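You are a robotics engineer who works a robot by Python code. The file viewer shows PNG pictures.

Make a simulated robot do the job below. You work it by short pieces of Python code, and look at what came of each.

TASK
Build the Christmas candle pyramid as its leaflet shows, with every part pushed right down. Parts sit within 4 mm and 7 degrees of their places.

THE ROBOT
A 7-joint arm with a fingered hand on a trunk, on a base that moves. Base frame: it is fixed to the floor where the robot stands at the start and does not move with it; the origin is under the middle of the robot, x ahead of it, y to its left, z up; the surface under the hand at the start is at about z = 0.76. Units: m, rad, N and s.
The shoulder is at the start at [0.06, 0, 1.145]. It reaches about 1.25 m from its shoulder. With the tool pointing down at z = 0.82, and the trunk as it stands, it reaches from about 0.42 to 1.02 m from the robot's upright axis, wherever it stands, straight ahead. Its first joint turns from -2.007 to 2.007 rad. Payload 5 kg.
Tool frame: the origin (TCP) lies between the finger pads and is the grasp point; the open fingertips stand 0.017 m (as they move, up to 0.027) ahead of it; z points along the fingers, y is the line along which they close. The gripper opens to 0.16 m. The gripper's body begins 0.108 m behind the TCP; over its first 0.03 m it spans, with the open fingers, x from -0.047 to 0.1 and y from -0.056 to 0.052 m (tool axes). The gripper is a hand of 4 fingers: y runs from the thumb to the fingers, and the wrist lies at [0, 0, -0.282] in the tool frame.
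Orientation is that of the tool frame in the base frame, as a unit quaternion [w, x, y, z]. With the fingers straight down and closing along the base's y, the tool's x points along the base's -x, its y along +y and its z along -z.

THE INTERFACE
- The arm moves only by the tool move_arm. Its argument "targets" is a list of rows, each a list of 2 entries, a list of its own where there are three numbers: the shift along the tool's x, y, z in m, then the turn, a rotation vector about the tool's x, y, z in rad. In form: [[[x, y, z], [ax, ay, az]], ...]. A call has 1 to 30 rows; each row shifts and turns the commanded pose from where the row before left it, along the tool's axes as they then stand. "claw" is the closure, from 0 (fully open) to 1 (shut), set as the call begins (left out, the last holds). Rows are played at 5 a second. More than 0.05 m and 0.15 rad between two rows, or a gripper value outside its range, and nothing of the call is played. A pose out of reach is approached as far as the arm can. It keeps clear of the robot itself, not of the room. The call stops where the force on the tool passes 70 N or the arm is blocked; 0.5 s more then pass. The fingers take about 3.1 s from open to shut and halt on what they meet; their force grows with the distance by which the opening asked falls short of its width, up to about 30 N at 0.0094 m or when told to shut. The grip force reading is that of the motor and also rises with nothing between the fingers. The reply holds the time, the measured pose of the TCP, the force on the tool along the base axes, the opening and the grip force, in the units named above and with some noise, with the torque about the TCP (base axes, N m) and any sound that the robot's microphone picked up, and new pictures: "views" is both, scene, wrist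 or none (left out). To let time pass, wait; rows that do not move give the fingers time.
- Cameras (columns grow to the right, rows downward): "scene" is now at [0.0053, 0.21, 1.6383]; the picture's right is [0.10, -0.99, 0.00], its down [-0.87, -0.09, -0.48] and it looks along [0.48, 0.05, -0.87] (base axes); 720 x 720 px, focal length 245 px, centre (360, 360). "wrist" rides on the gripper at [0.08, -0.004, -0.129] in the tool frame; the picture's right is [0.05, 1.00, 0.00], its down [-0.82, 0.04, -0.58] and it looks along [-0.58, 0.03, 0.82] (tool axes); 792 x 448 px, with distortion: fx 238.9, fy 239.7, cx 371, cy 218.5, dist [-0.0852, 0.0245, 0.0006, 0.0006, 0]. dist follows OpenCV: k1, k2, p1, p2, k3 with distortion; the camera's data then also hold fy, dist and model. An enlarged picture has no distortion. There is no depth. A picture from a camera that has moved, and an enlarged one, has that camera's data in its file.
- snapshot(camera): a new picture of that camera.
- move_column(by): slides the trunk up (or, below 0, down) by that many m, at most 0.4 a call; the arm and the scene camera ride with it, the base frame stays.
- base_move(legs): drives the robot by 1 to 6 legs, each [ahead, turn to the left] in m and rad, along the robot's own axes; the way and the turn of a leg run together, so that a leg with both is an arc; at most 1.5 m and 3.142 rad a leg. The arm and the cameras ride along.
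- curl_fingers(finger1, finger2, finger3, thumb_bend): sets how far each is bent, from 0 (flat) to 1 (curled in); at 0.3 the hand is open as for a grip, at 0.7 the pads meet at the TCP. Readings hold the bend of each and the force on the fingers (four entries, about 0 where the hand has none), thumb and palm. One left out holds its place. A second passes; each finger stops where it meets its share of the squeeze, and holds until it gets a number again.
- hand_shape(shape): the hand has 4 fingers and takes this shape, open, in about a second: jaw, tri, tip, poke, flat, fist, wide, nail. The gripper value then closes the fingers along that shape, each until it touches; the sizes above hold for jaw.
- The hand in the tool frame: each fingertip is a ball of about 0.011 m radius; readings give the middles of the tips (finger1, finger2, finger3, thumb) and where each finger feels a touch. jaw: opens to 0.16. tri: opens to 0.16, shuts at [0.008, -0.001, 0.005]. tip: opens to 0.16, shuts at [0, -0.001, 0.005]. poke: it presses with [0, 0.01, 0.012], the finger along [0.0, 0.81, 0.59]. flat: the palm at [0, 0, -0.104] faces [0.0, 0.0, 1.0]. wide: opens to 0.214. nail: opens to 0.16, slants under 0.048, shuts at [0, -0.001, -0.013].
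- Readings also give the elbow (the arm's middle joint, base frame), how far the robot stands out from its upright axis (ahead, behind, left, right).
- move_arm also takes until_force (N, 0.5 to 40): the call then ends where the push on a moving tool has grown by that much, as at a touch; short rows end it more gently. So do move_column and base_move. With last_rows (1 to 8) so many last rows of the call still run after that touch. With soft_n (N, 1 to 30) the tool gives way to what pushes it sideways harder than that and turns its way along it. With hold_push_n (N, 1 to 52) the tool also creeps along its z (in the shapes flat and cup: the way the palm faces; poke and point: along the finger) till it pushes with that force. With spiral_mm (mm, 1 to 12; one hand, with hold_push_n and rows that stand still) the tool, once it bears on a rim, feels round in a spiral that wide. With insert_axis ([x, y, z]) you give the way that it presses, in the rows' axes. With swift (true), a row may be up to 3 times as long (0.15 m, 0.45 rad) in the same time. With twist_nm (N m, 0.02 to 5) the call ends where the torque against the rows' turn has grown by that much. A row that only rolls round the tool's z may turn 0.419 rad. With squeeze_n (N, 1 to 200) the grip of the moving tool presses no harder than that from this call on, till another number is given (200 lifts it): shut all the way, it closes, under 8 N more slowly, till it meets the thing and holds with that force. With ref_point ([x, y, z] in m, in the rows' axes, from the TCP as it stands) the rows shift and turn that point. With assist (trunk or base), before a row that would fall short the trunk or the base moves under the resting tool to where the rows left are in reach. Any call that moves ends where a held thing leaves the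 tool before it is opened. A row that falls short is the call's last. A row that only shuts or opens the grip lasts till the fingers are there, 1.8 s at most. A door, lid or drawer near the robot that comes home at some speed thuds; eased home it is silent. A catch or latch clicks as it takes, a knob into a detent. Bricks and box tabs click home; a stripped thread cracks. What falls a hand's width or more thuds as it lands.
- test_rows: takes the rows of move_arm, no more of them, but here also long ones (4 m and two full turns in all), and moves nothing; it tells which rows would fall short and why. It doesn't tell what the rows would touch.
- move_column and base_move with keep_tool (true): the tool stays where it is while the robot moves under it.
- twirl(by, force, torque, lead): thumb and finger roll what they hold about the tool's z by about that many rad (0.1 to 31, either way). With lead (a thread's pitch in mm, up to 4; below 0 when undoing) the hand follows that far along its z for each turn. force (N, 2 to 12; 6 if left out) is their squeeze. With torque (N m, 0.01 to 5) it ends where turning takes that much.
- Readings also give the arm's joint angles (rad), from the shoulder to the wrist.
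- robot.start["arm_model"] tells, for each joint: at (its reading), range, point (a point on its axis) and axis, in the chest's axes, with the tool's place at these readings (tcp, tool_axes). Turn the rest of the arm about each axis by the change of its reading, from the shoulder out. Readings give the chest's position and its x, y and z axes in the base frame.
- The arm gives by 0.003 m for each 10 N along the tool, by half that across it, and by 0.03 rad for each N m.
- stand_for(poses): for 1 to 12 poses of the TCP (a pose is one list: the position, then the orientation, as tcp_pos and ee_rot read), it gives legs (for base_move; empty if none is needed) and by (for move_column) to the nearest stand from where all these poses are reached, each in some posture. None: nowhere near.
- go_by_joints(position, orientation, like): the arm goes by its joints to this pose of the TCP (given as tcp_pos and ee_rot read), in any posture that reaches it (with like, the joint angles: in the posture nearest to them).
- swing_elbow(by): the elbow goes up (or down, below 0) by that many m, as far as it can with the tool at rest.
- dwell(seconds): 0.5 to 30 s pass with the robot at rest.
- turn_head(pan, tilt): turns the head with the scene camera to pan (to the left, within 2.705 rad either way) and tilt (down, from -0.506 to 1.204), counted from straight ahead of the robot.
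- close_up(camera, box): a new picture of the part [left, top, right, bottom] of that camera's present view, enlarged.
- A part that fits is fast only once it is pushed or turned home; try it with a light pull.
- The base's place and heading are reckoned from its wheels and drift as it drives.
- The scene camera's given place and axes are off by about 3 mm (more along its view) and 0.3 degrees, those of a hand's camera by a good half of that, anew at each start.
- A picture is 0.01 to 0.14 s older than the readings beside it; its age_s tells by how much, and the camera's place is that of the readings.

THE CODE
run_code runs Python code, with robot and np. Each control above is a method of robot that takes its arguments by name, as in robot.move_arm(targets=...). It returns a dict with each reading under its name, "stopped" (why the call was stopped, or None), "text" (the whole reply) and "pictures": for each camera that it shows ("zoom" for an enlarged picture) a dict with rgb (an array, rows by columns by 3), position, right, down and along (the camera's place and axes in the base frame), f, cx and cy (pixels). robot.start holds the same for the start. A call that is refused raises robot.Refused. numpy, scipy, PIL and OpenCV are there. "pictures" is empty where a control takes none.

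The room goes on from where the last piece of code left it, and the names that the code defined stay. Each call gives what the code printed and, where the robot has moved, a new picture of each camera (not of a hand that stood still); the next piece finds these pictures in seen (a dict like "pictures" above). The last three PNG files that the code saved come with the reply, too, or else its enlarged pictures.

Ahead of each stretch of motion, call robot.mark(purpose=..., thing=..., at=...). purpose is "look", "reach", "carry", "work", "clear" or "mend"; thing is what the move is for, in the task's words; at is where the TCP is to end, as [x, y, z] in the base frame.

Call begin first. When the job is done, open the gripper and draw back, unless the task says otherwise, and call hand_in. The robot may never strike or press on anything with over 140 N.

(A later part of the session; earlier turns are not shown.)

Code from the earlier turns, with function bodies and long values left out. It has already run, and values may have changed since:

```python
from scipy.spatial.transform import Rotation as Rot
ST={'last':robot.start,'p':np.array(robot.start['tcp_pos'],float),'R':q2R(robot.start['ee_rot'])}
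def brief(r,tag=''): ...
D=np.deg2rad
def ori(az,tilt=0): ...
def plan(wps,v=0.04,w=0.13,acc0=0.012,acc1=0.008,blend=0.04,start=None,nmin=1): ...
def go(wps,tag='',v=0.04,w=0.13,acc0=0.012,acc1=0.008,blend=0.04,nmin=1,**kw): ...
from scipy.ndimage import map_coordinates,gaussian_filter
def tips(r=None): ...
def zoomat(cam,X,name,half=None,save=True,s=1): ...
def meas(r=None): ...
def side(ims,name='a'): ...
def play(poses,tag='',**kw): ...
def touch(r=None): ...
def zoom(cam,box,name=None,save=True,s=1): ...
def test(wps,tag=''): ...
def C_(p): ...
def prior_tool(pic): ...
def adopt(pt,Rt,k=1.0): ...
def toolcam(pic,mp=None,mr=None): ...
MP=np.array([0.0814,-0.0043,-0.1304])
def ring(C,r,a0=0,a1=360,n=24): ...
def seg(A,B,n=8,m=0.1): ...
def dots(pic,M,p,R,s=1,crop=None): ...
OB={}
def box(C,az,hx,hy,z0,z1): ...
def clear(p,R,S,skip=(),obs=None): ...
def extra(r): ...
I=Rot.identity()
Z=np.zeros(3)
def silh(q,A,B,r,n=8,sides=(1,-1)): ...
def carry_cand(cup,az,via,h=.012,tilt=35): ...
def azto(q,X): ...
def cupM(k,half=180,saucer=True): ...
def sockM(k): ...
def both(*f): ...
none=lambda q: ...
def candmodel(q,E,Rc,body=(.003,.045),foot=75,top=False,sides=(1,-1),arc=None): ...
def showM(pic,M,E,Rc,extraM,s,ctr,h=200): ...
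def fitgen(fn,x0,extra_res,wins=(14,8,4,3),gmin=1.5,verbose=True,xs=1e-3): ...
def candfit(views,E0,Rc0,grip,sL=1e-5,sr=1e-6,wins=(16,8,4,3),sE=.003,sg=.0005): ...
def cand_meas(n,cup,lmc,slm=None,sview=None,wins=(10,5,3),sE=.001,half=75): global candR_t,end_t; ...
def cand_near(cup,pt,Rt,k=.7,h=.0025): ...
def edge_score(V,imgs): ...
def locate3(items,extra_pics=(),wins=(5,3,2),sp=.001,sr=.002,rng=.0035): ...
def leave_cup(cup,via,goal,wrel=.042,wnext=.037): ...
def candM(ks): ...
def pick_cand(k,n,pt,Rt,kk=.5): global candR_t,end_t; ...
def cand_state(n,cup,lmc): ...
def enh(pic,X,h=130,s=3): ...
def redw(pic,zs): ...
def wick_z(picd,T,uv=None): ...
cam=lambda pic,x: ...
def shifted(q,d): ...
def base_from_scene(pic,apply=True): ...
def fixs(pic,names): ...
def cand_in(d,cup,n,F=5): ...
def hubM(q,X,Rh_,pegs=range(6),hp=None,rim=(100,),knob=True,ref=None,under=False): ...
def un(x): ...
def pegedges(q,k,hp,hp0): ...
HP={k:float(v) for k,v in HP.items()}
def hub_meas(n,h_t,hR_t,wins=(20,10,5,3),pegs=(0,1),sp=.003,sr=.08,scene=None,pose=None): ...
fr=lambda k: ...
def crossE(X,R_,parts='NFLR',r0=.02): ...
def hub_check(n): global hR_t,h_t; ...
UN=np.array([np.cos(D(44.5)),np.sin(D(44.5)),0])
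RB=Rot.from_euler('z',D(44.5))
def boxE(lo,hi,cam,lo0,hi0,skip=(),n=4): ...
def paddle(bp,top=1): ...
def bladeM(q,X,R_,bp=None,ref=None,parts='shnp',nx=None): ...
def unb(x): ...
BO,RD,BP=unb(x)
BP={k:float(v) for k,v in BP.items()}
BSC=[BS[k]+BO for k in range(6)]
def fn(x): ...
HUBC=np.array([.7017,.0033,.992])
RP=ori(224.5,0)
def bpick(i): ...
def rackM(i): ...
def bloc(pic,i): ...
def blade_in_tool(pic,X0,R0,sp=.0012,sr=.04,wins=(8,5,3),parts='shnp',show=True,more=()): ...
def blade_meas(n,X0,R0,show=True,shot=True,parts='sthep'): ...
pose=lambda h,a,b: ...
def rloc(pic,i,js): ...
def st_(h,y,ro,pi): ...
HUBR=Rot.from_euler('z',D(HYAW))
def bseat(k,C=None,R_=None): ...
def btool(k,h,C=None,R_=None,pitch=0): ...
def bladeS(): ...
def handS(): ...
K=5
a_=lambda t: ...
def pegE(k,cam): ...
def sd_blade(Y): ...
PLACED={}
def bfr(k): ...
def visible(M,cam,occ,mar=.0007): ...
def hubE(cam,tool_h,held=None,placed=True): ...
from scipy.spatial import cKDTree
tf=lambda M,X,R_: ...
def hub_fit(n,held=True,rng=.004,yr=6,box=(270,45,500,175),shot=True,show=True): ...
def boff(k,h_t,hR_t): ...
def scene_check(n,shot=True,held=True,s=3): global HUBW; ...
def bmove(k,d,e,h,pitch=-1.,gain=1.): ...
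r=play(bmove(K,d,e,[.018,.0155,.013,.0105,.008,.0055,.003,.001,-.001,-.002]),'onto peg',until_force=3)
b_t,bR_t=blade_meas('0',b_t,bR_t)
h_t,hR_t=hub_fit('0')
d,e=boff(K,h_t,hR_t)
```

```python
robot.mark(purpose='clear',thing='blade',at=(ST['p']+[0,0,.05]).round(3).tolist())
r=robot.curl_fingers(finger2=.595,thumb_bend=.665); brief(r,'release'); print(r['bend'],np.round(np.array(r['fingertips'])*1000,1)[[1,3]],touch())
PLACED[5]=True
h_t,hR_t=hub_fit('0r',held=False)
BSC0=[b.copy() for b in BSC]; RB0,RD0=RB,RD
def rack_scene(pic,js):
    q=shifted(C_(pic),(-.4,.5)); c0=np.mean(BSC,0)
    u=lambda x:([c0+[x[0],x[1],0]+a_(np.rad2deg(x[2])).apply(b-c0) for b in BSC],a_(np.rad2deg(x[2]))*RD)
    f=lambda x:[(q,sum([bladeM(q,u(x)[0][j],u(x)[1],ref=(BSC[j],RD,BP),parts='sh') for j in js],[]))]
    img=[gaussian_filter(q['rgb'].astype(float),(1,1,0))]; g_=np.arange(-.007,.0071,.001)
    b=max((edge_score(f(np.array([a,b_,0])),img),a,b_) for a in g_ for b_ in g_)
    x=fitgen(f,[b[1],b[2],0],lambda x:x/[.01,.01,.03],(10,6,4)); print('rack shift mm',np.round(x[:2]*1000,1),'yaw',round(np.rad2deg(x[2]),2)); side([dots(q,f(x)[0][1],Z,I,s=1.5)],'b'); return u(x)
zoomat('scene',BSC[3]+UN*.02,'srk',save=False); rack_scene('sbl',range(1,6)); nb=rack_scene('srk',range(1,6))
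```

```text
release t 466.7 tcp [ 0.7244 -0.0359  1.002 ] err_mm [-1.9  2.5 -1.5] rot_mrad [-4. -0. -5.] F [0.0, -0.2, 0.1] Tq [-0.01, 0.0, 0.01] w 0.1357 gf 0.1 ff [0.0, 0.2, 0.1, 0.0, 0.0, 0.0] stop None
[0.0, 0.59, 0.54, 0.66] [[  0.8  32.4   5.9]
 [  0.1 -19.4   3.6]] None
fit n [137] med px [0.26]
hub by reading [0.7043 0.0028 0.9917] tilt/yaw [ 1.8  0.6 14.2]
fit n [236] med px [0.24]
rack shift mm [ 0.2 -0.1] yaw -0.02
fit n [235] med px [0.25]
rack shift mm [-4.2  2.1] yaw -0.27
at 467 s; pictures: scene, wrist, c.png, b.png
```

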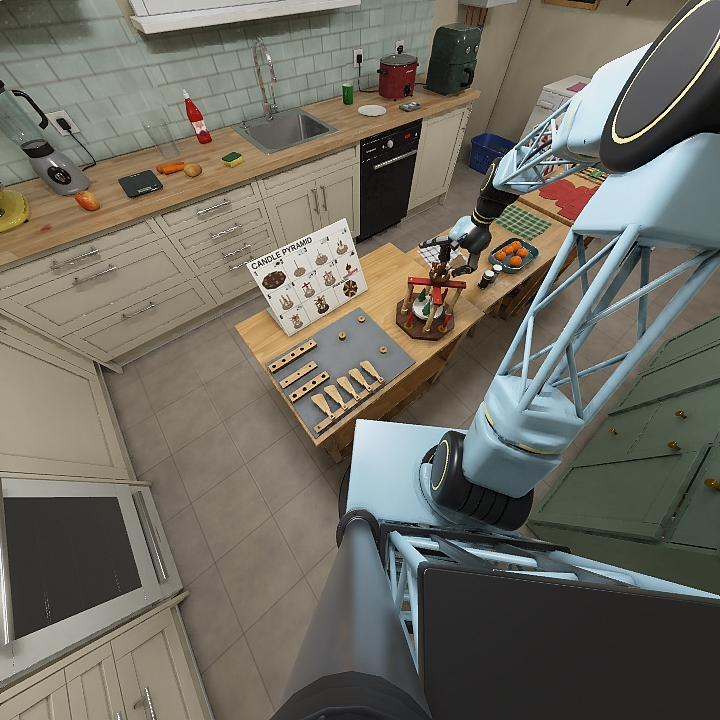

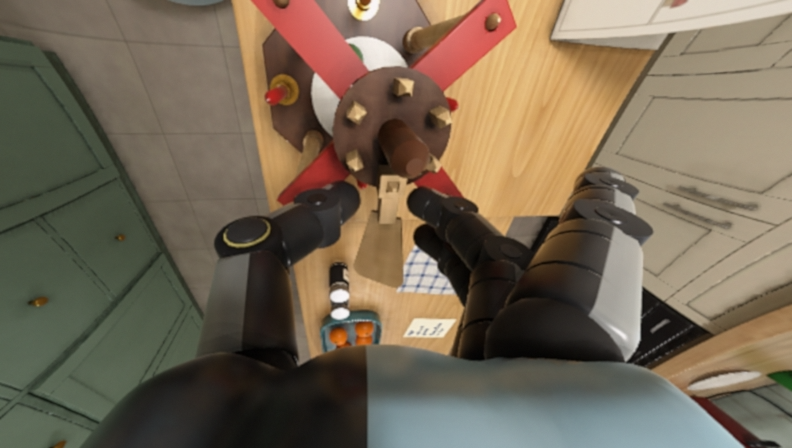

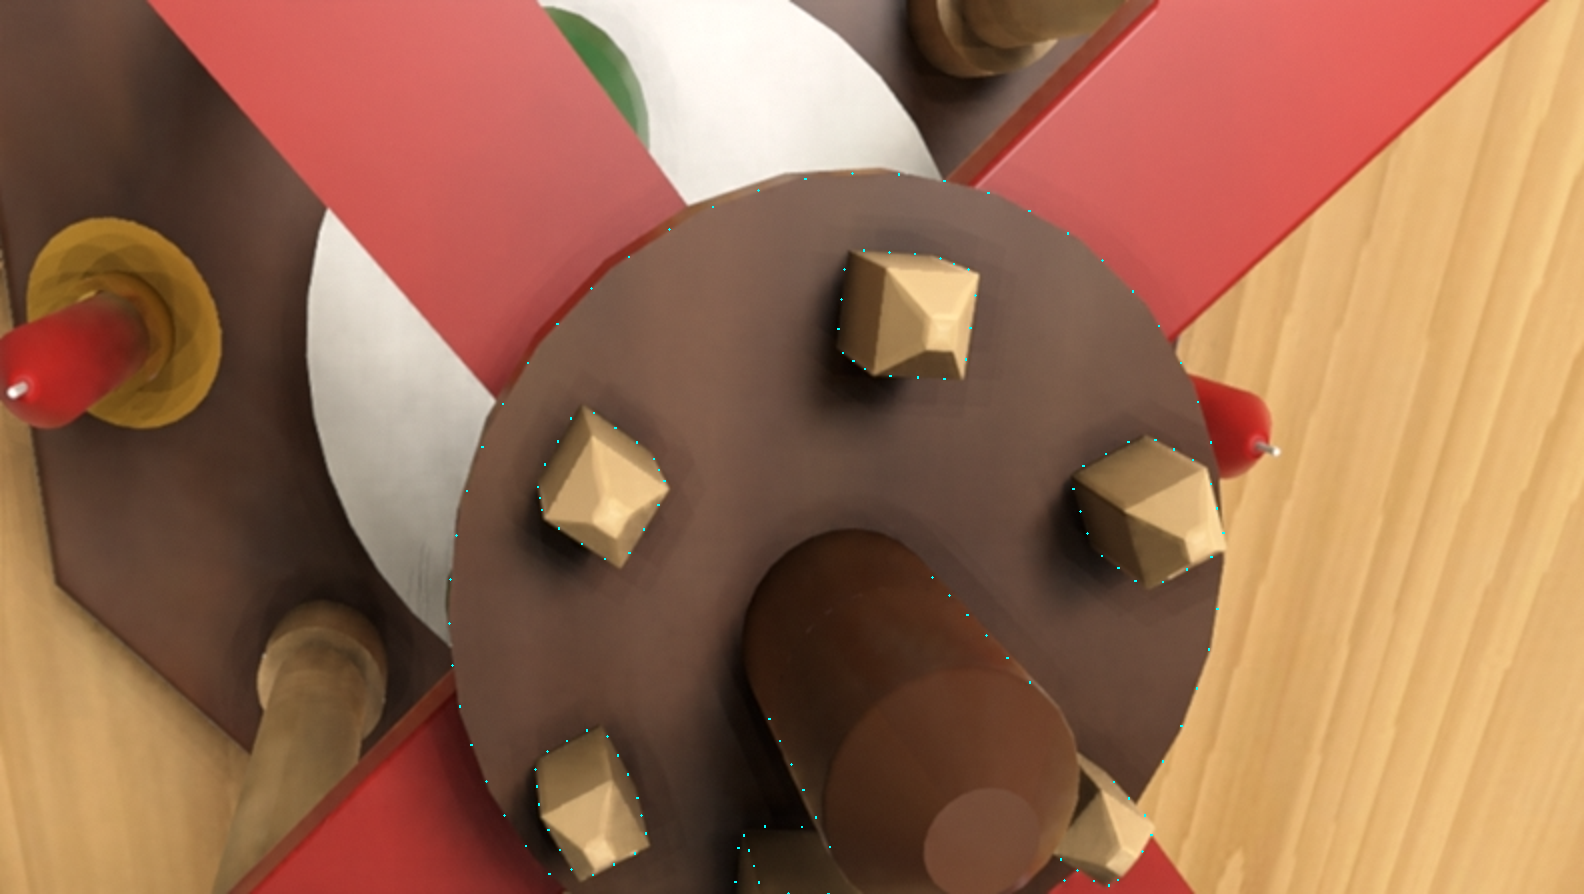

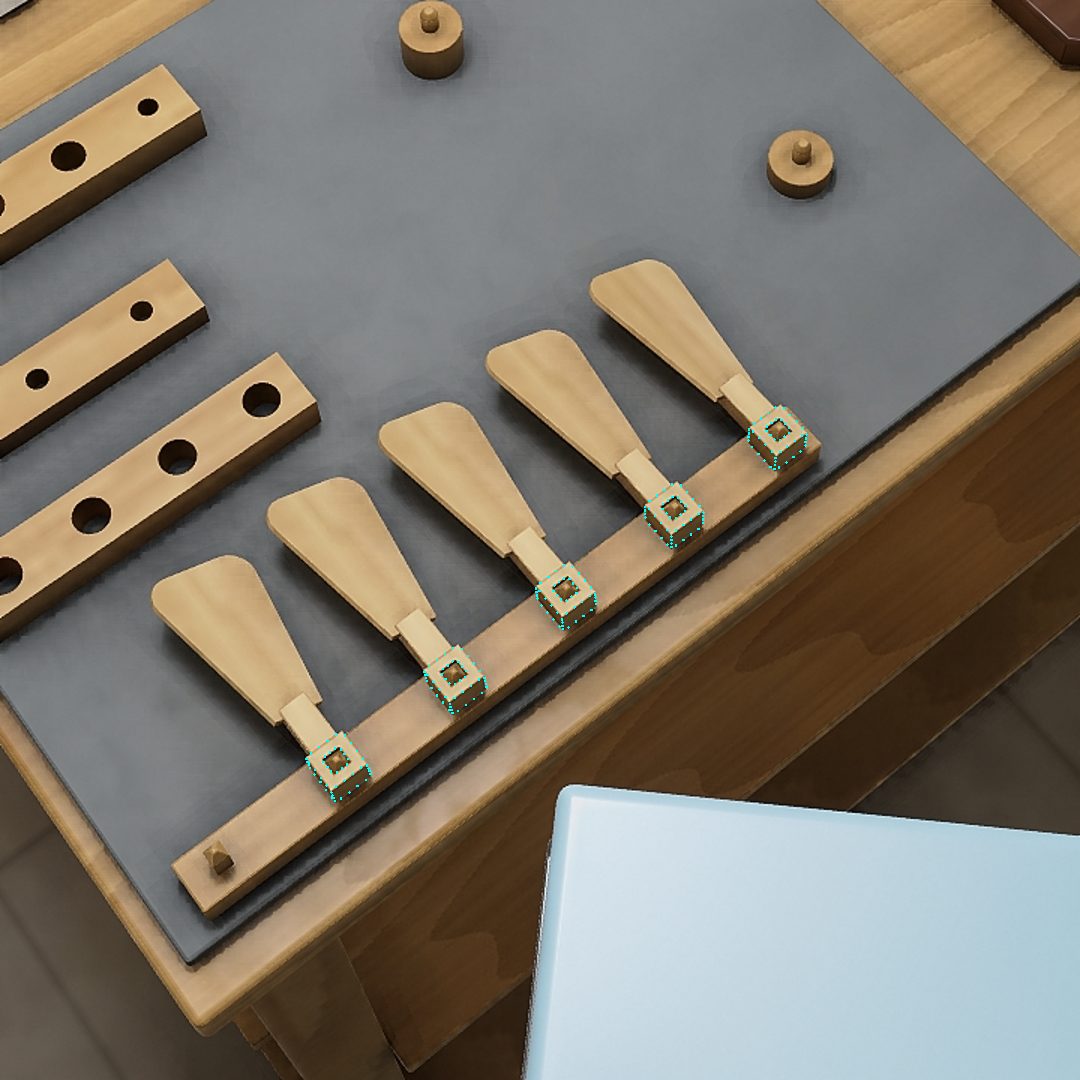

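```python
BSC=[b.copy() for b in nb[0]]; RD=nb[1]; RB=a_(-.27)*RB; UN=RB.apply([1,0,0]); UP=RB.apply([0,1,0])
def add_placed(k):
    X,Rb=bseat(k); u=Rb.apply([1,0,0]); az=np.rad2deg(np.arctan2(u[1],u[0]))
    OB['pb%d'%k]=[box(X+u*.011,az,.019,.008,.992,1.0062)]+[box(X+u*x_,az,.0125,w,.984,z) for x_,w,z in((.0385,.0135,1.005),(.0635,.018,1.007),(.0885,.022,1.009))]
add_placed(5)
GB=np.array([.0176,0,-.0034]); GTB=np.array([0,.0035,.004]); RP0=RP; RG=ori(225.5,0)
def bpick(i): return BSC[i]+RD.apply(GB)-RG.apply(GTB)
def taz(R): v=R.apply([1,0,0]); return np.rad2deg(np.arctan2(v[1],v[0]))
def to_rack(i,az0,dy=.0015,run=True,RG_=None):
    R_=RG_ or RG; g=BSC[i]+RD.apply(GB)-R_.apply(GTB); p0=ST['p']; R0=ST['R']; ty=R0.apply([0,1,0]); ty[2]=0
    az=lambda f:ori(az0+(225.5-az0)*f,0)
    m1=p0*.72+g*.28; m2=p0*.35+g*.65+UN*.02; m3=g+UN*.012
    wps=[(p0+ty*dy+[0,0,.035],R0),([*(p0[:2]*.95+g[:2]*.05),1.072],az(.05)),([*m1[:2],1.065],az(.33)),([*m2[:2],.96],az(.7)),([*m3[:2],.85],R_),(g+[0,0,.03],R_),(g+[0,0,.007],R_)]
    ps=plan(wps,v=.045,w=.145,acc0=.01,acc1=.006,blend=.025); S=handS()
    print(len(ps),[(k,round(d*1000),n) for k,(d,n) in enumerate(clear(p,R,S) for p,R in ps) if d<.012])
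    if test(wps) and run:
        robot.mark(purpose='reach',thing='blade',at=g.round(4).tolist())
        r=play(ps,'to b%d'%i,squeeze_n=7); print(r['joint angles'],r['bend'])
        zoom('wrist',[200,80,560,284],'wb%d'%i,save=False); return bloc('wb%d'%i,i)
pt,Rt=to_rack(1,134)
```

```text
23 [(0, -5, 'pb5'), (1, 5, 'pb5'), (3, 11, 'phub'), (20, 2, 'blade1'), (21, -6, 'blade1'), (22, -10, 'blade1')]
 every row is in reach
to b1 t 471.6 tcp [0.2372 0.3342 0.8053] err_mm [-3.5  1.6 -0.4] rot_mrad [ 3. -3. -1.] F [0.2, -0.5, 0.8] Tq [0.04, 0.03, -0.03] w 0.1358 gf 0.1 ff [0.1, 0.1, 0.1, 0.0, 0.0, 0.0] stop None
[-0.799, 0.449, 0.311, 2.519, -0.62, 0.232, -0.677] [0.0, 0.59, 0.54, 0.66]
fit n [164] med px [0.27]
true [0.2384 0.3349 0.8063] -reading [1.2 0.7 1. ] -cmd [-2.3  2.3  0.6] [ 3.  0. -0.]
grip in blade [17.2  3.2  4.2] want [17.6  0.  -3.4]
at 472 s; pictures: scene, wrist, a.png
```

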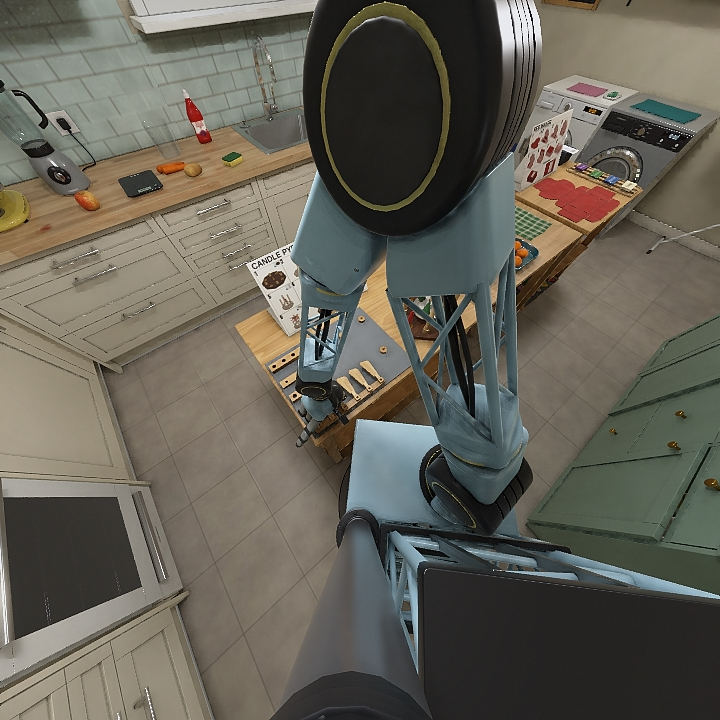

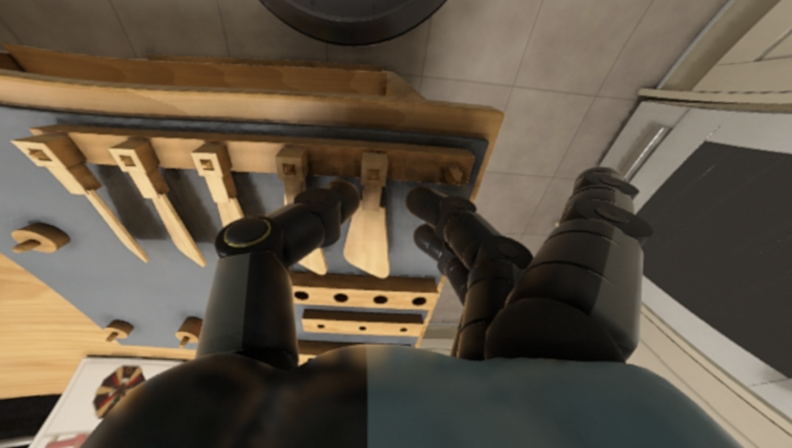

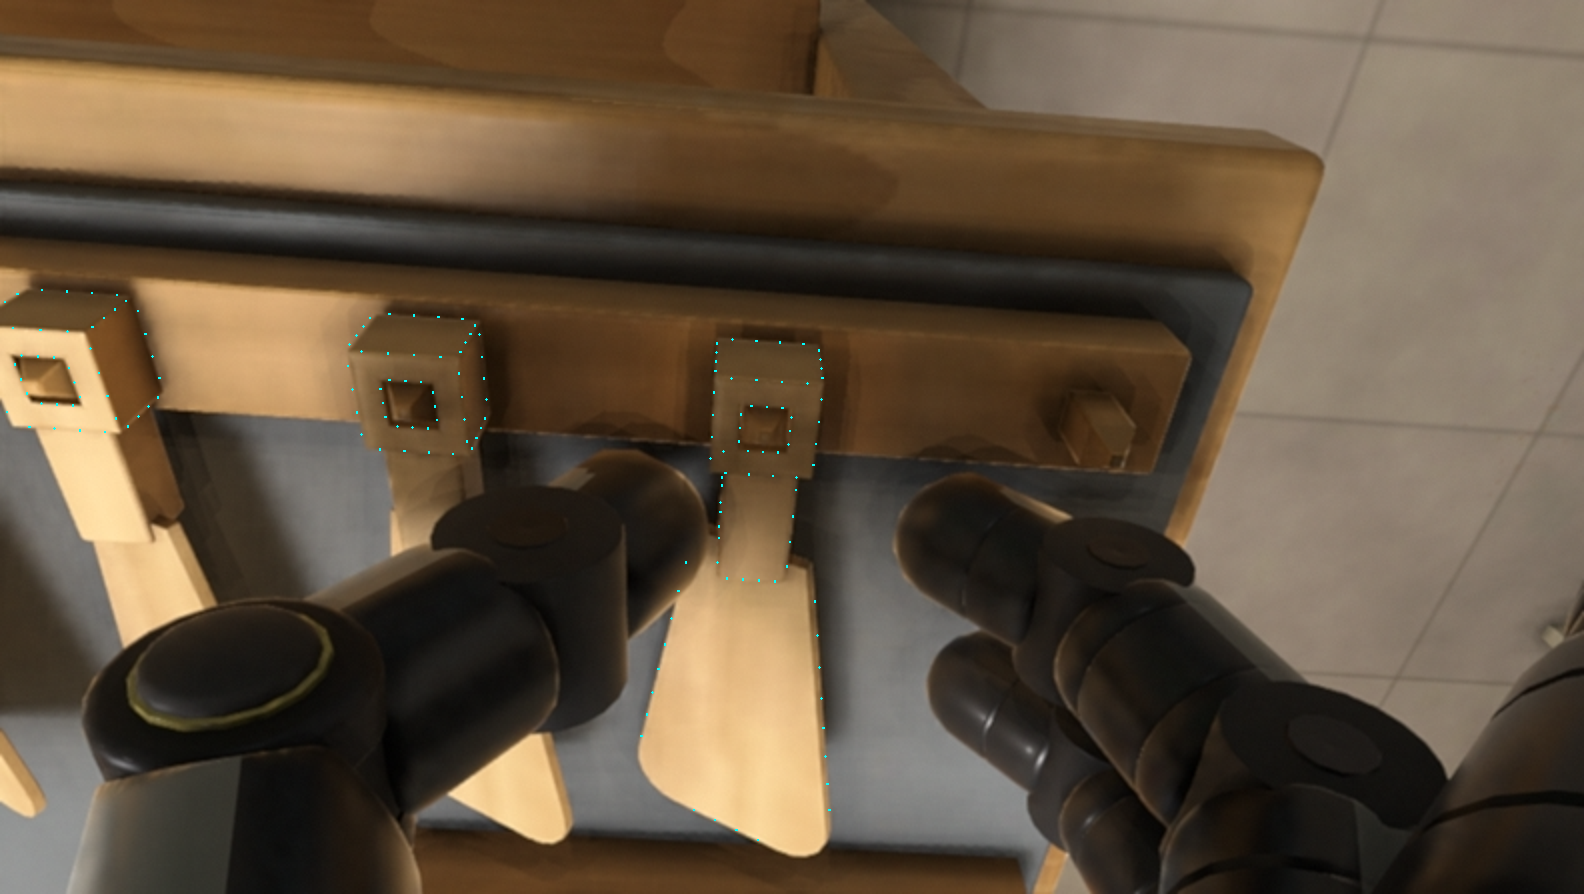

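```python
def down_grip(i,pt,Rt,R_=None,k=.9):
    R_=R_ or RG; adopt(pt,Rt,k); g=BSC[i]+RD.apply(GB)-R_.apply(GTB)
    r=go([(g+[0,0,.003],R_),(g,R_)],'down b%d'%i,v=.006,acc0=.004,acc1=.003,blend=.002,until_force=3); print(np.round(np.array(r['fingertips'])*1000,1)[[1,3]],touch())
    zoom('wrist',[200,80,560,284],'wb%dg'%i,save=False); return bloc('wb%dg'%i,i)
pt,Rt=down_grip(1,pt,Rt)
```

```text
down b1 t 473.0 tcp [0.239  0.3339 0.7986] err_mm [-1.7  1.3 -0.1] rot_mrad [ 4. -5. -1.] F [0.5, 0.6, -0.1] Tq [0.05, 0.0, 0.01] w 0.1358 gf 0.5 ff [0.0, 0.9, 0.0, 0.1, 0.0, 0.0] stop stopped in row 4: the force on the tool changed by as much as was asked; the commanded pose now lies on the row's line, as far along as the tool got
[[  0.1  31.6   6.1]
 [  0.7 -21.1   4. ]]  [-, [0.0067, 0.033, 0.0143], -, -]
fit n [167] med px [0.35]
true [0.2404 0.3329 0.7994] -reading [ 1.4 -1.   0.8] -cmd [-0.3  0.4  0.7] [ 4.  1. -1.]
grip in blade [17.7  0.5 -2.7] want [17.6  0.  -3.4]
at 473 s; pictures: scene, wrist, a.png
```

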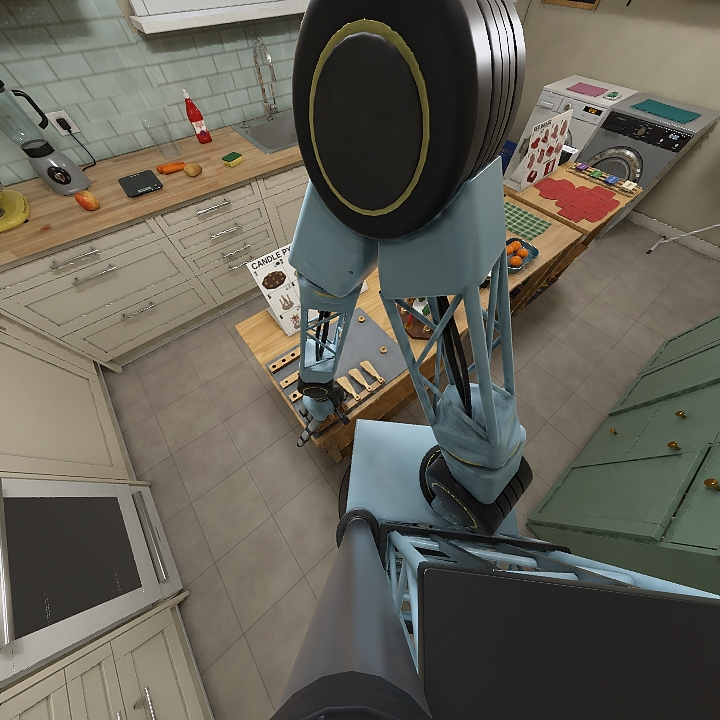

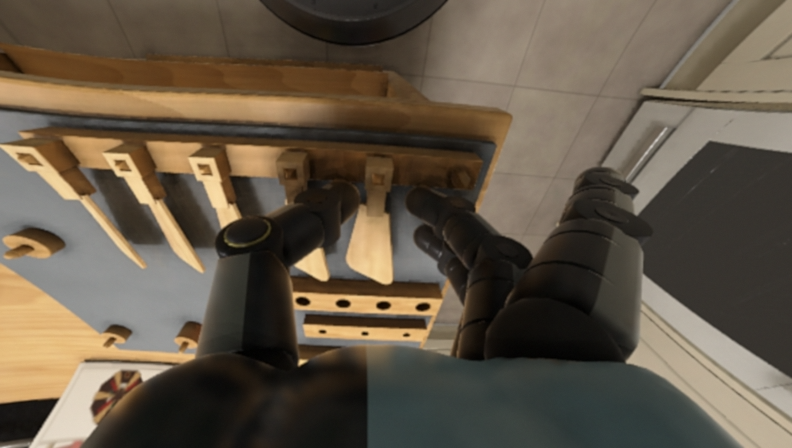

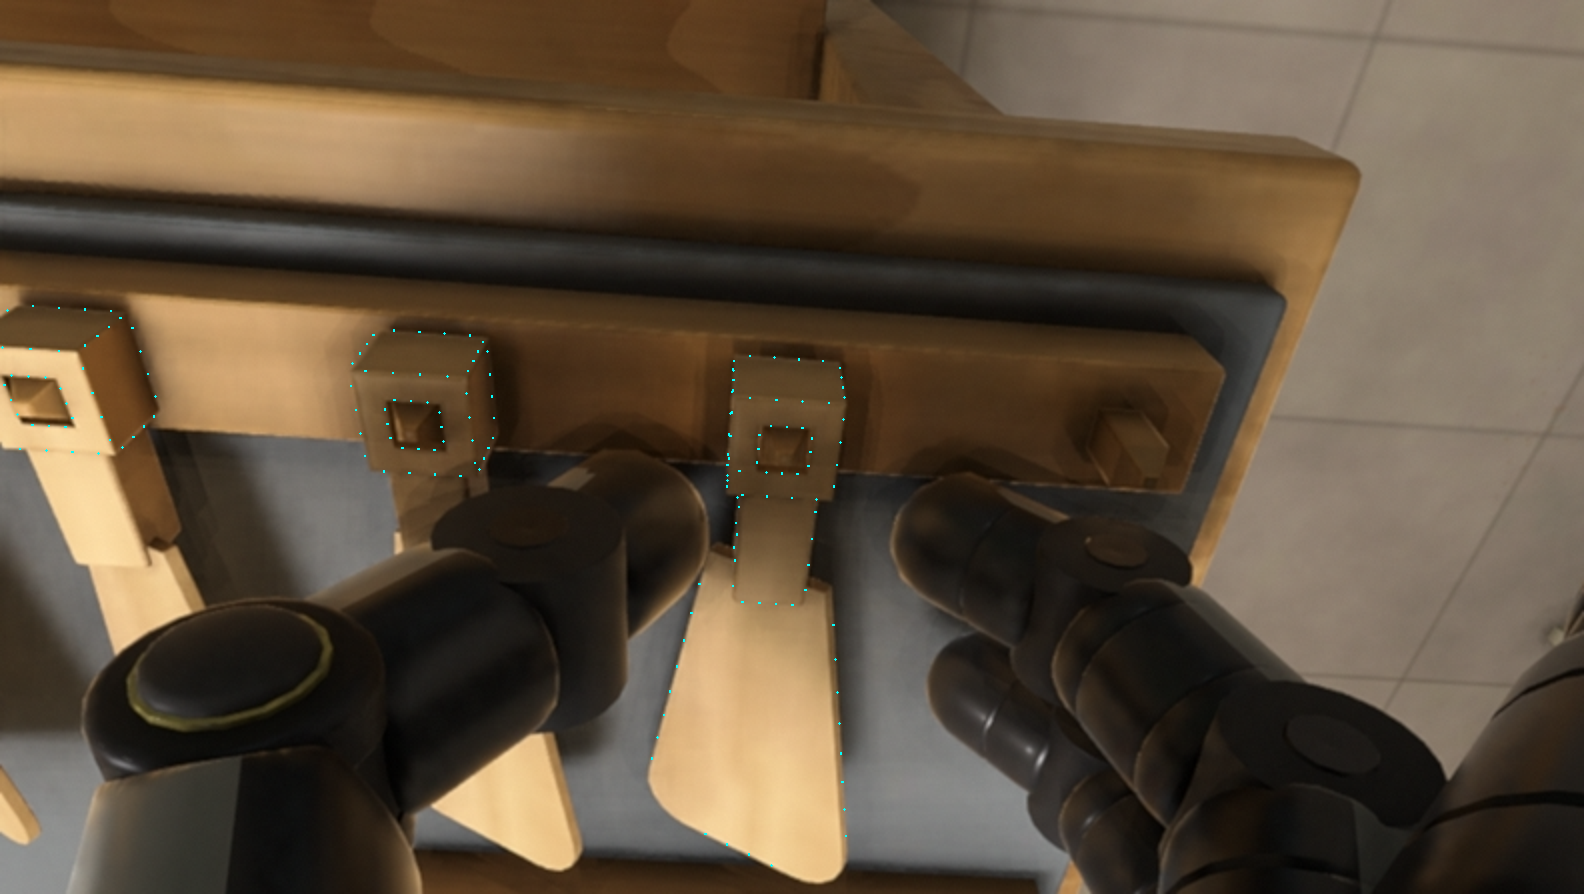

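```python
def pinfo(r): print(r['bend'],np.round(np.array(r['fingertips'])*1000,1)[[1,3]].tolist(),touch(),'F blade',np.round(RB.inv().apply(r.get('mean force') or r['force']),1),extra(r))
robot.mark(purpose='reach',thing='blade',at=ST['p'].round(4).tolist())
r=robot.curl_fingers(finger2=.76,thumb_bend=.75); brief(r,'pinch b1'); pinfo(r)
b_t,bR_t=blade_meas('1',np.array([.0177,.003,.001]),RP.inv()*RB*Rot.from_euler('y',D(2)))
```

```text
pinch b1 t 473.9 tcp [0.2412 0.332  0.7998] err_mm [ 0.5 -0.6  1.1] rot_mrad [-2. -1. -4.] F [4.1, -0.7, 1.2] Tq [0.09, 0.04, -0.07] w 0.1259 gf 3.5 ff [0.0, 3.2, 0.0, 0.1, 4.0, 0.0] stop None
[0.0, 0.59, 0.54, 0.7] [[0.1, 32.1, 7.7], [0.3, -9.7, 1.9]]  [-, [0.0068, 0.0319, 0.0155], -, [0.0014, 0.0005, 0.0017]] F blade [ 2.3 -0.1  1.5] []
fit n [72, 40] med px [0.94, 0.8]
blade in tool [18.1  9.5  1.1] roll,pitch,yaw [1.7 0.1 1.8]
 finger in blade [18.6 21.9 -7.2] thumb [ 17.3 -19.7  -0.2] touch [None, array([ 11.9,  21.6, -15. ]), None, array([16.4, -9.5, -0.3])]
at 474 s; pictures: scene, wrist, a.png
```

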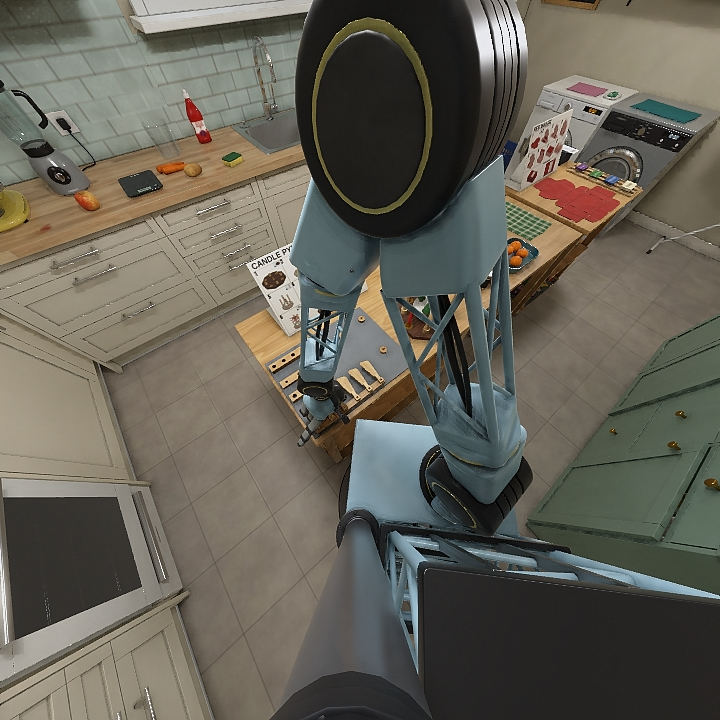

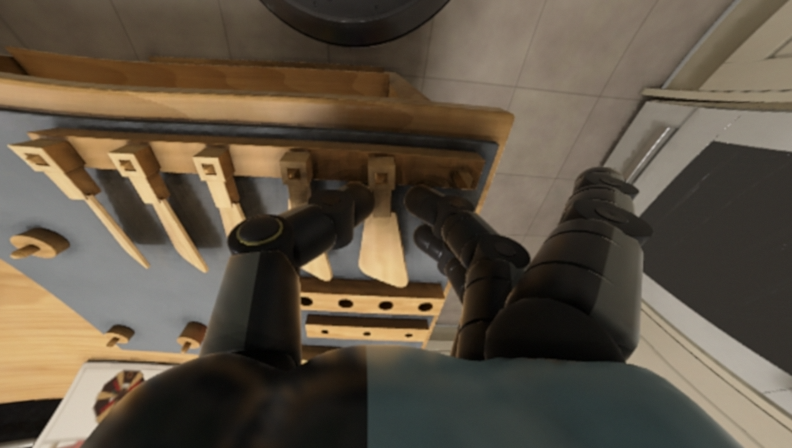

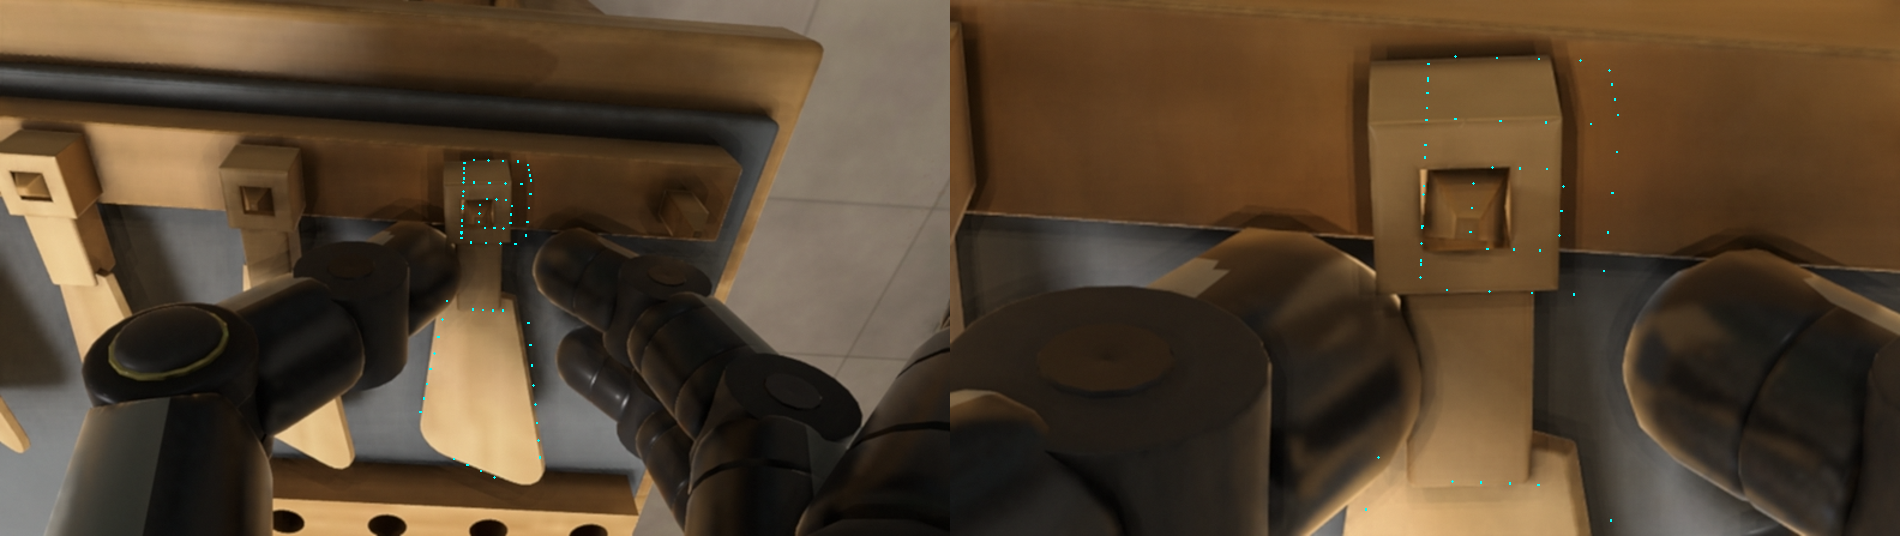

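```python
GB=np.array([.0186,0,-.0036]); GTB=np.array([0,.003,.004])
RG=Rot.from_rotvec(UN*D(1.8))*ori(224.2+3.2,0)
robot.mark(purpose='mend',thing='blade',at=bpick(1).round(4).tolist())
r=robot.curl_fingers(finger2=.595,thumb_bend=.668); brief(r,'open'); pinfo(r)
zoom('wrist',[200,80,560,284],'wb1o',save=False); pt,Rt=rloc('wb1o',1,(2,3))
for nm,v in zip(('finger','thumb'),tips()): print(nm,'now',np.round(1000*RD.inv().apply(pt+Rt.apply(v)-BSC[1]),1),'then',np.round(1000*RD.inv().apply(bpick(1)+RG.apply(v)-BSC[1]),1))
```

```text
open t 475.2 tcp [0.2397 0.3329 0.799 ] err_mm [-1.   0.3  0.3] rot_mrad [-5. -4.  1.] F [0.9, 0.0, -0.1] Tq [0.02, 0.02, 0.04] w 0.1373 gf 0.1 ff [0.1, 0.0, 0.1, 0.0, 0.3, 0.1] stop None
[0.0, 0.59, 0.54, 0.64] [[0.3, 32.9, 6.4], [0.7, -22.5, 3.1]] None F blade [ 1.4 -0.5  0.2] []
fit n [89] med px [0.27]
true [0.2413 0.3316 0.7986] -reading [ 1.6 -1.3 -0.4] -cmd [ 0.7 -0.9 -0.1] [-5. -3. -0.]
grip in rack [17.4 -1.7 -3.5] want [18.6  0.  -3.6]
finger now [16.6 28.2 -6. ] then [16.7 29.9 -5. ]
thumb now [ 17.2 -27.2  -2.6] then [ 19.3 -25.5  -3.6]
at 475 s; pictures: scene, wrist, 972_zoom.png
```

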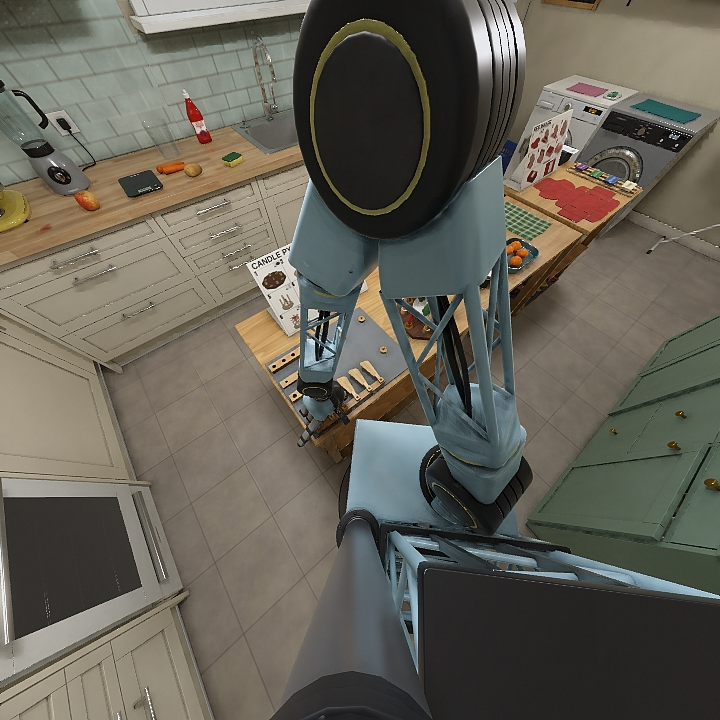

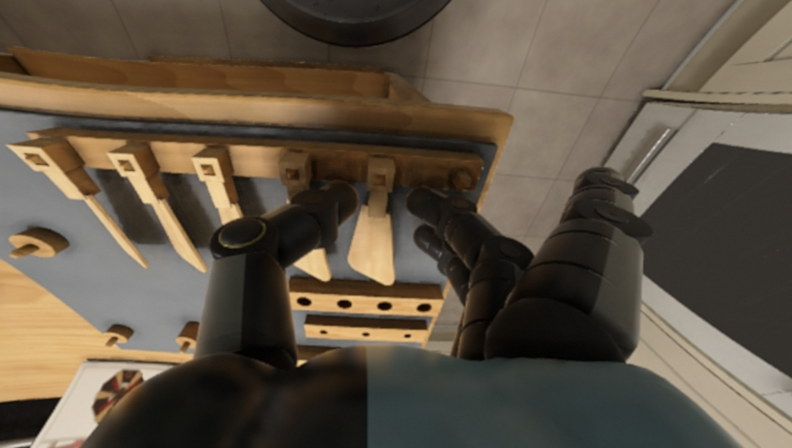

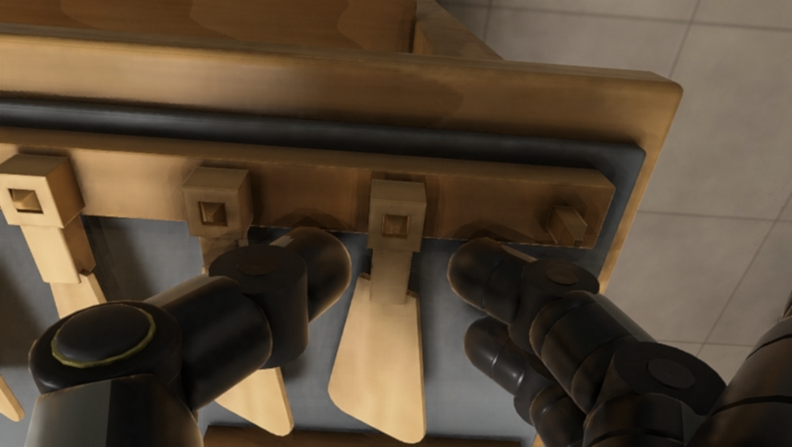

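```python
GB=np.array([.0186,0,-.0033]); RG=Rot.from_rotvec(UN*D(2.8))*ori(224.2+3.0,0)
adopt(pt,Rt,.9); r=go([(bpick(1),RG)],'trim',nmin=3,squeeze_n=13); pinfo(r)
def tipchk(i,js):
    zoom('wrist',[200,80,560,284],'wb%do'%i,save=False); pt,Rt=rloc('wb%do'%i,i,js)
    for nm,v,rr in zip(('finger','thumb'),tips(),(10.6,12.5)):
        u=1000*RD.inv().apply(pt+Rt.apply(v)-BSC[i]); print(nm,np.round(u,1),'bar clearance',round(np.hypot(u[0]-10,u[2]+12.6)-rr,1))
    return pt,Rt
pt,Rt=tipchk(1,(1,2,3))
```

```text
trim t 476.4 tcp [0.2402 0.3328 0.7989] err_mm [-1.  -0.7  0.3] rot_mrad [1. 8. 2.] F [0.0, -0.5, 1.0] Tq [0.0, 0.04, 0.02] w 0.1347 gf 0.0 ff [0.0, 0.0, 0.0, 0.1, 0.0, 0.0] stop None
[0.0, 0.59, 0.54, 0.66] [[0.2, 33.6, 6.7], [0.3, -20.1, 3.6]] None F blade [-0.3 -0.4  1. ] []
fit n [123] med px [0.37]
true [0.2416 0.3328 0.7994] -reading [ 1.4 -0.   0.5] -cmd [ 0.4 -0.8  0.7] [3. 8. 0.]
grip in rack [18.3 -0.8 -2.6] want [18.6  0.  -3.3]
finger [16.5 29.9 -3.5] bar clearance 0.6
thumb [ 19.2 -23.9  -3.5] bar clearance 0.4
at 476 s; pictures: scene, wrist, 975_zoom.png
```

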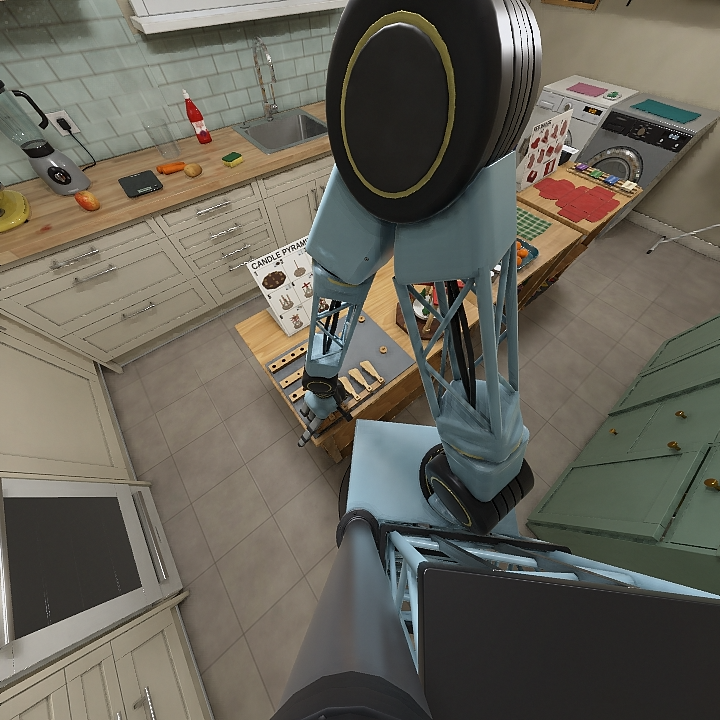

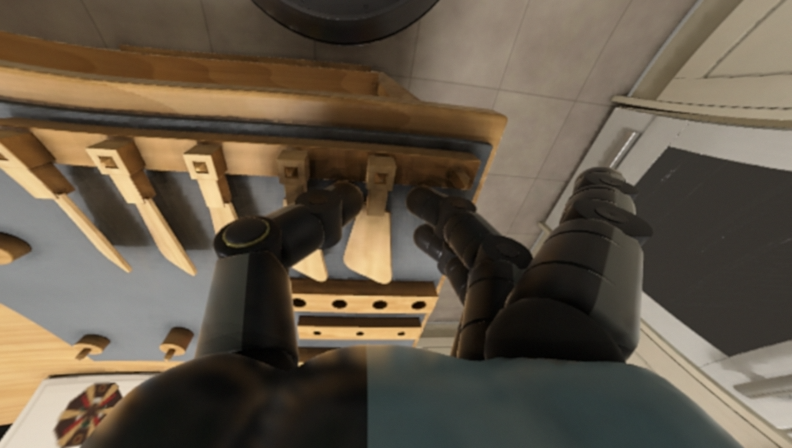

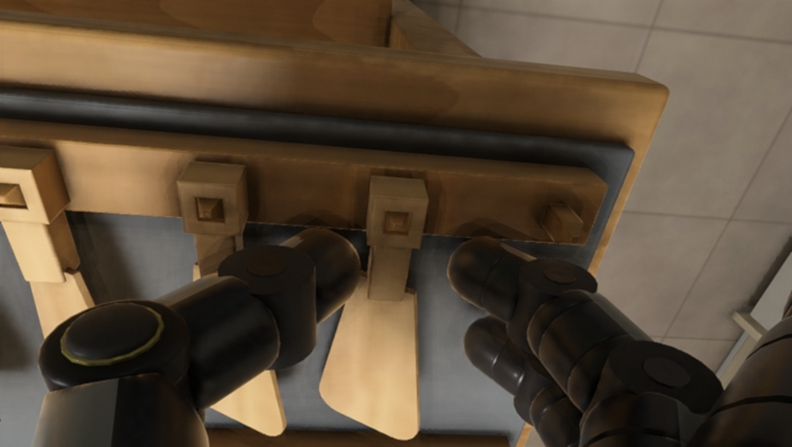

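```python
r=robot.curl_fingers(finger2=.76,thumb_bend=.712); brief(r,'pinch b1'); pinfo(r)
def bmeas_rack(i,n=None):
    global b_t,bR_t
    b_t,bR_t=blade_meas(str(i),Rt.inv().apply(BSC[i]-pt),Rt.inv()*a_(2)*RB*Rot.from_euler('y',D(1.5)))
    print('blade world roll,pitch,yaw',np.round(np.rad2deg((RB.inv()*meas()[1]*bR_t).as_rotvec()),1))
bmeas_rack(1)
```

```text
pinch b1 t 477.3 tcp [0.2401 0.3331 0.7982] err_mm [-1.1 -0.4 -0.4] rot_mrad [ 0.  5. -0.] F [1.4, -2.4, -0.2] Tq [-0.02, -0.02, 0.03] w 0.1267 gf 5.0 ff [0.1, 4.0, 0.0, 0.0, 6.8, 0.0] stop None
[0.0, 0.66, 0.54, 0.71] [[0.2, 20.8, 4.5], [0.0, -11.1, 4.7]]  [-, [-0.0074, 0.0167, 0.0033], -, [-0.0003, -0.0009, 0.0058]] F blade [-0.1 -0.8  0.1] []
fit n [87, 71] med px [0.19, 0.16]
blade in tool [18.3  5.5  0.1] roll,pitch,yaw [-2.7  0.1  1.5]
 finger in blade [18.4 15.2 -3.6] thumb [ 18.  -16.7  -5.3] touch [None, array([25.9, 10.8, -2.6]), None, array([18.5, -6.5, -5.9])]
blade world roll,pitch,yaw [0.3 0.1 4.2]
at 477 s; pictures: scene, wrist, a.png
```

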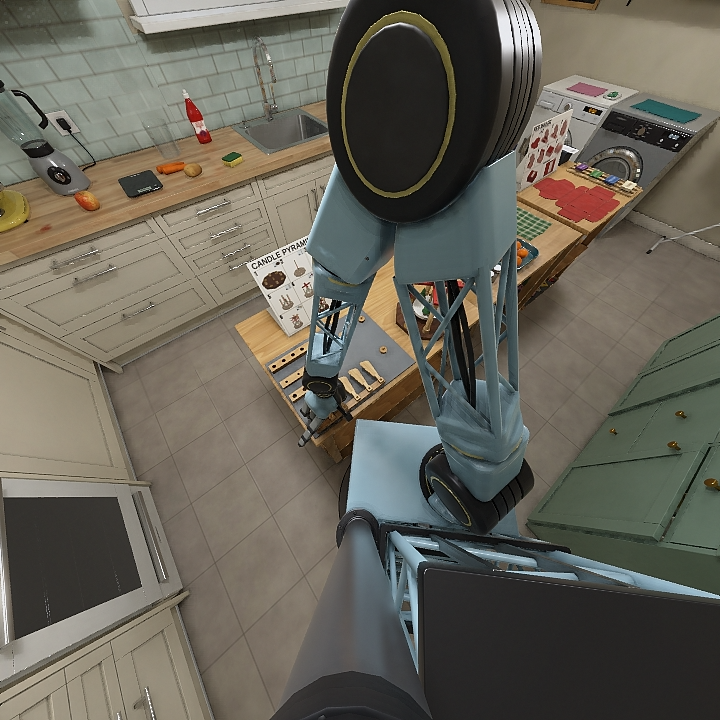

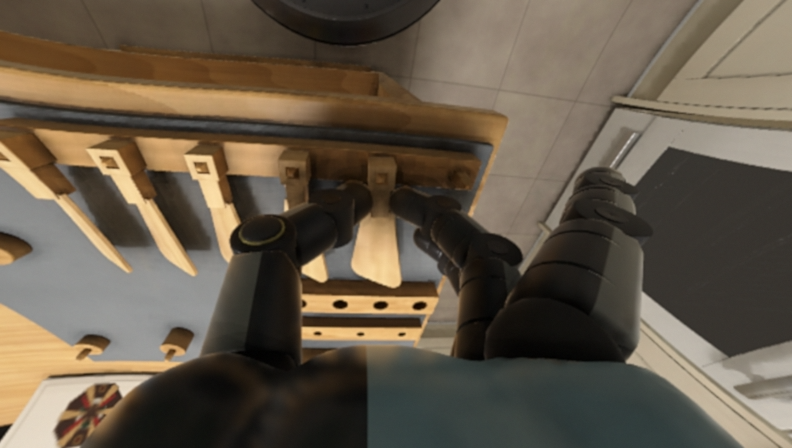

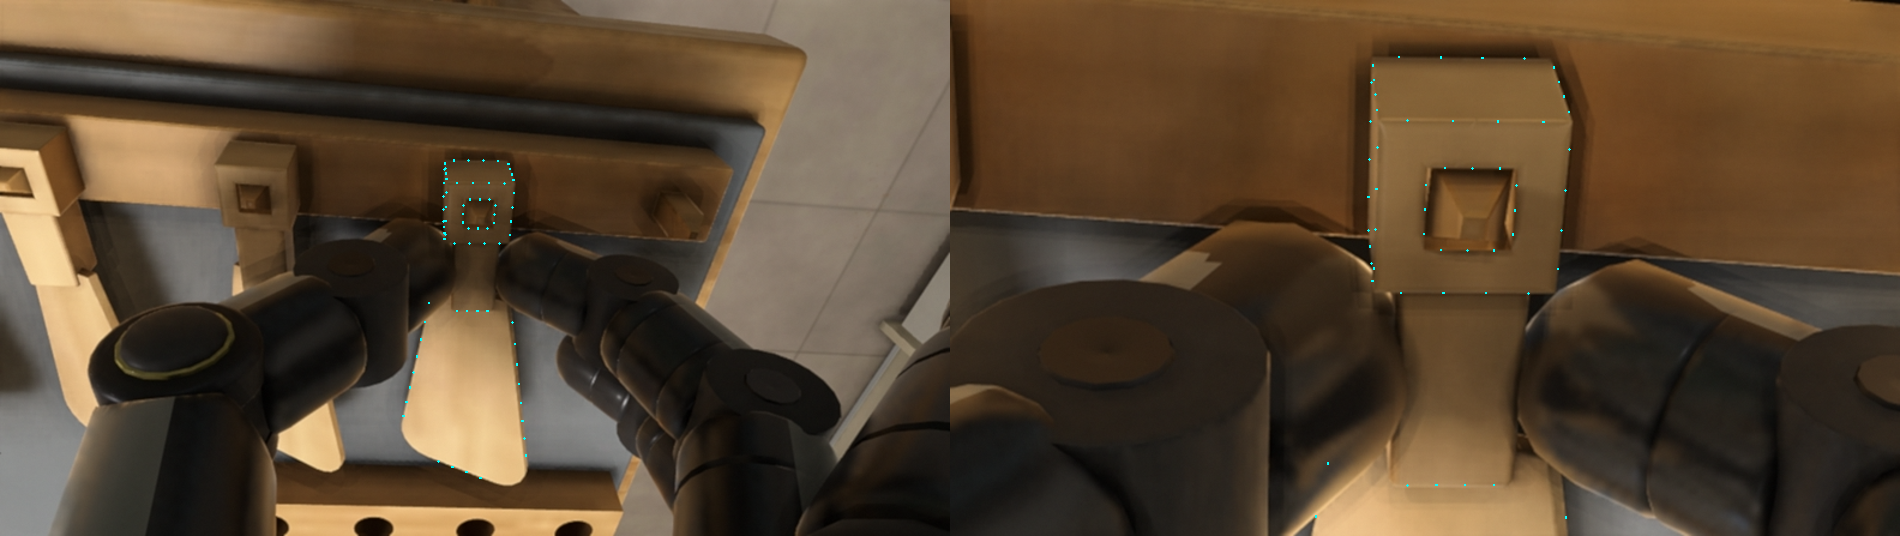

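```python
r=robot.dwell(seconds=.8); brief(r,'wait'); pinfo(r); bmeas_rack(1)
```

```text
wait t 478.1 tcp [0.2403 0.3328 0.7982] err_mm [-0.9 -0.7 -0.4] rot_mrad [0. 5. 2.] F [1.9, -2.8, 0.7] Tq [-0.03, -0.03, 0.08] w 0.1265 gf 6.4 ff [0.0, 4.7, 0.0, 0.1, 7.9, 0.0] stop None
[0.0, 0.66, 0.54, 0.7] [[0.2, 20.8, 4.5], [0.0, -11.1, 4.7]]  [-, [-0.0056, 0.0159, 0.0033], -, [0.0005, -0.0008, 0.0052]] F blade [-0.7 -3.8  0.1] []
fit n [87, 70] med px [0.16, 0.21]
blade in tool [18.1  6.   0.2] roll,pitch,yaw [-2.8  0.2  1.2]
 finger in blade [18.1 14.7 -3.5] thumb [ 17.8 -17.2  -5.3] touch [None, array([23.8,  9.6, -2.5]), None, array([17.5, -6.9, -5.3])]
blade world roll,pitch,yaw [0.2 0.2 4. ]
at 478 s; pictures: scene, wrist, a.png
```

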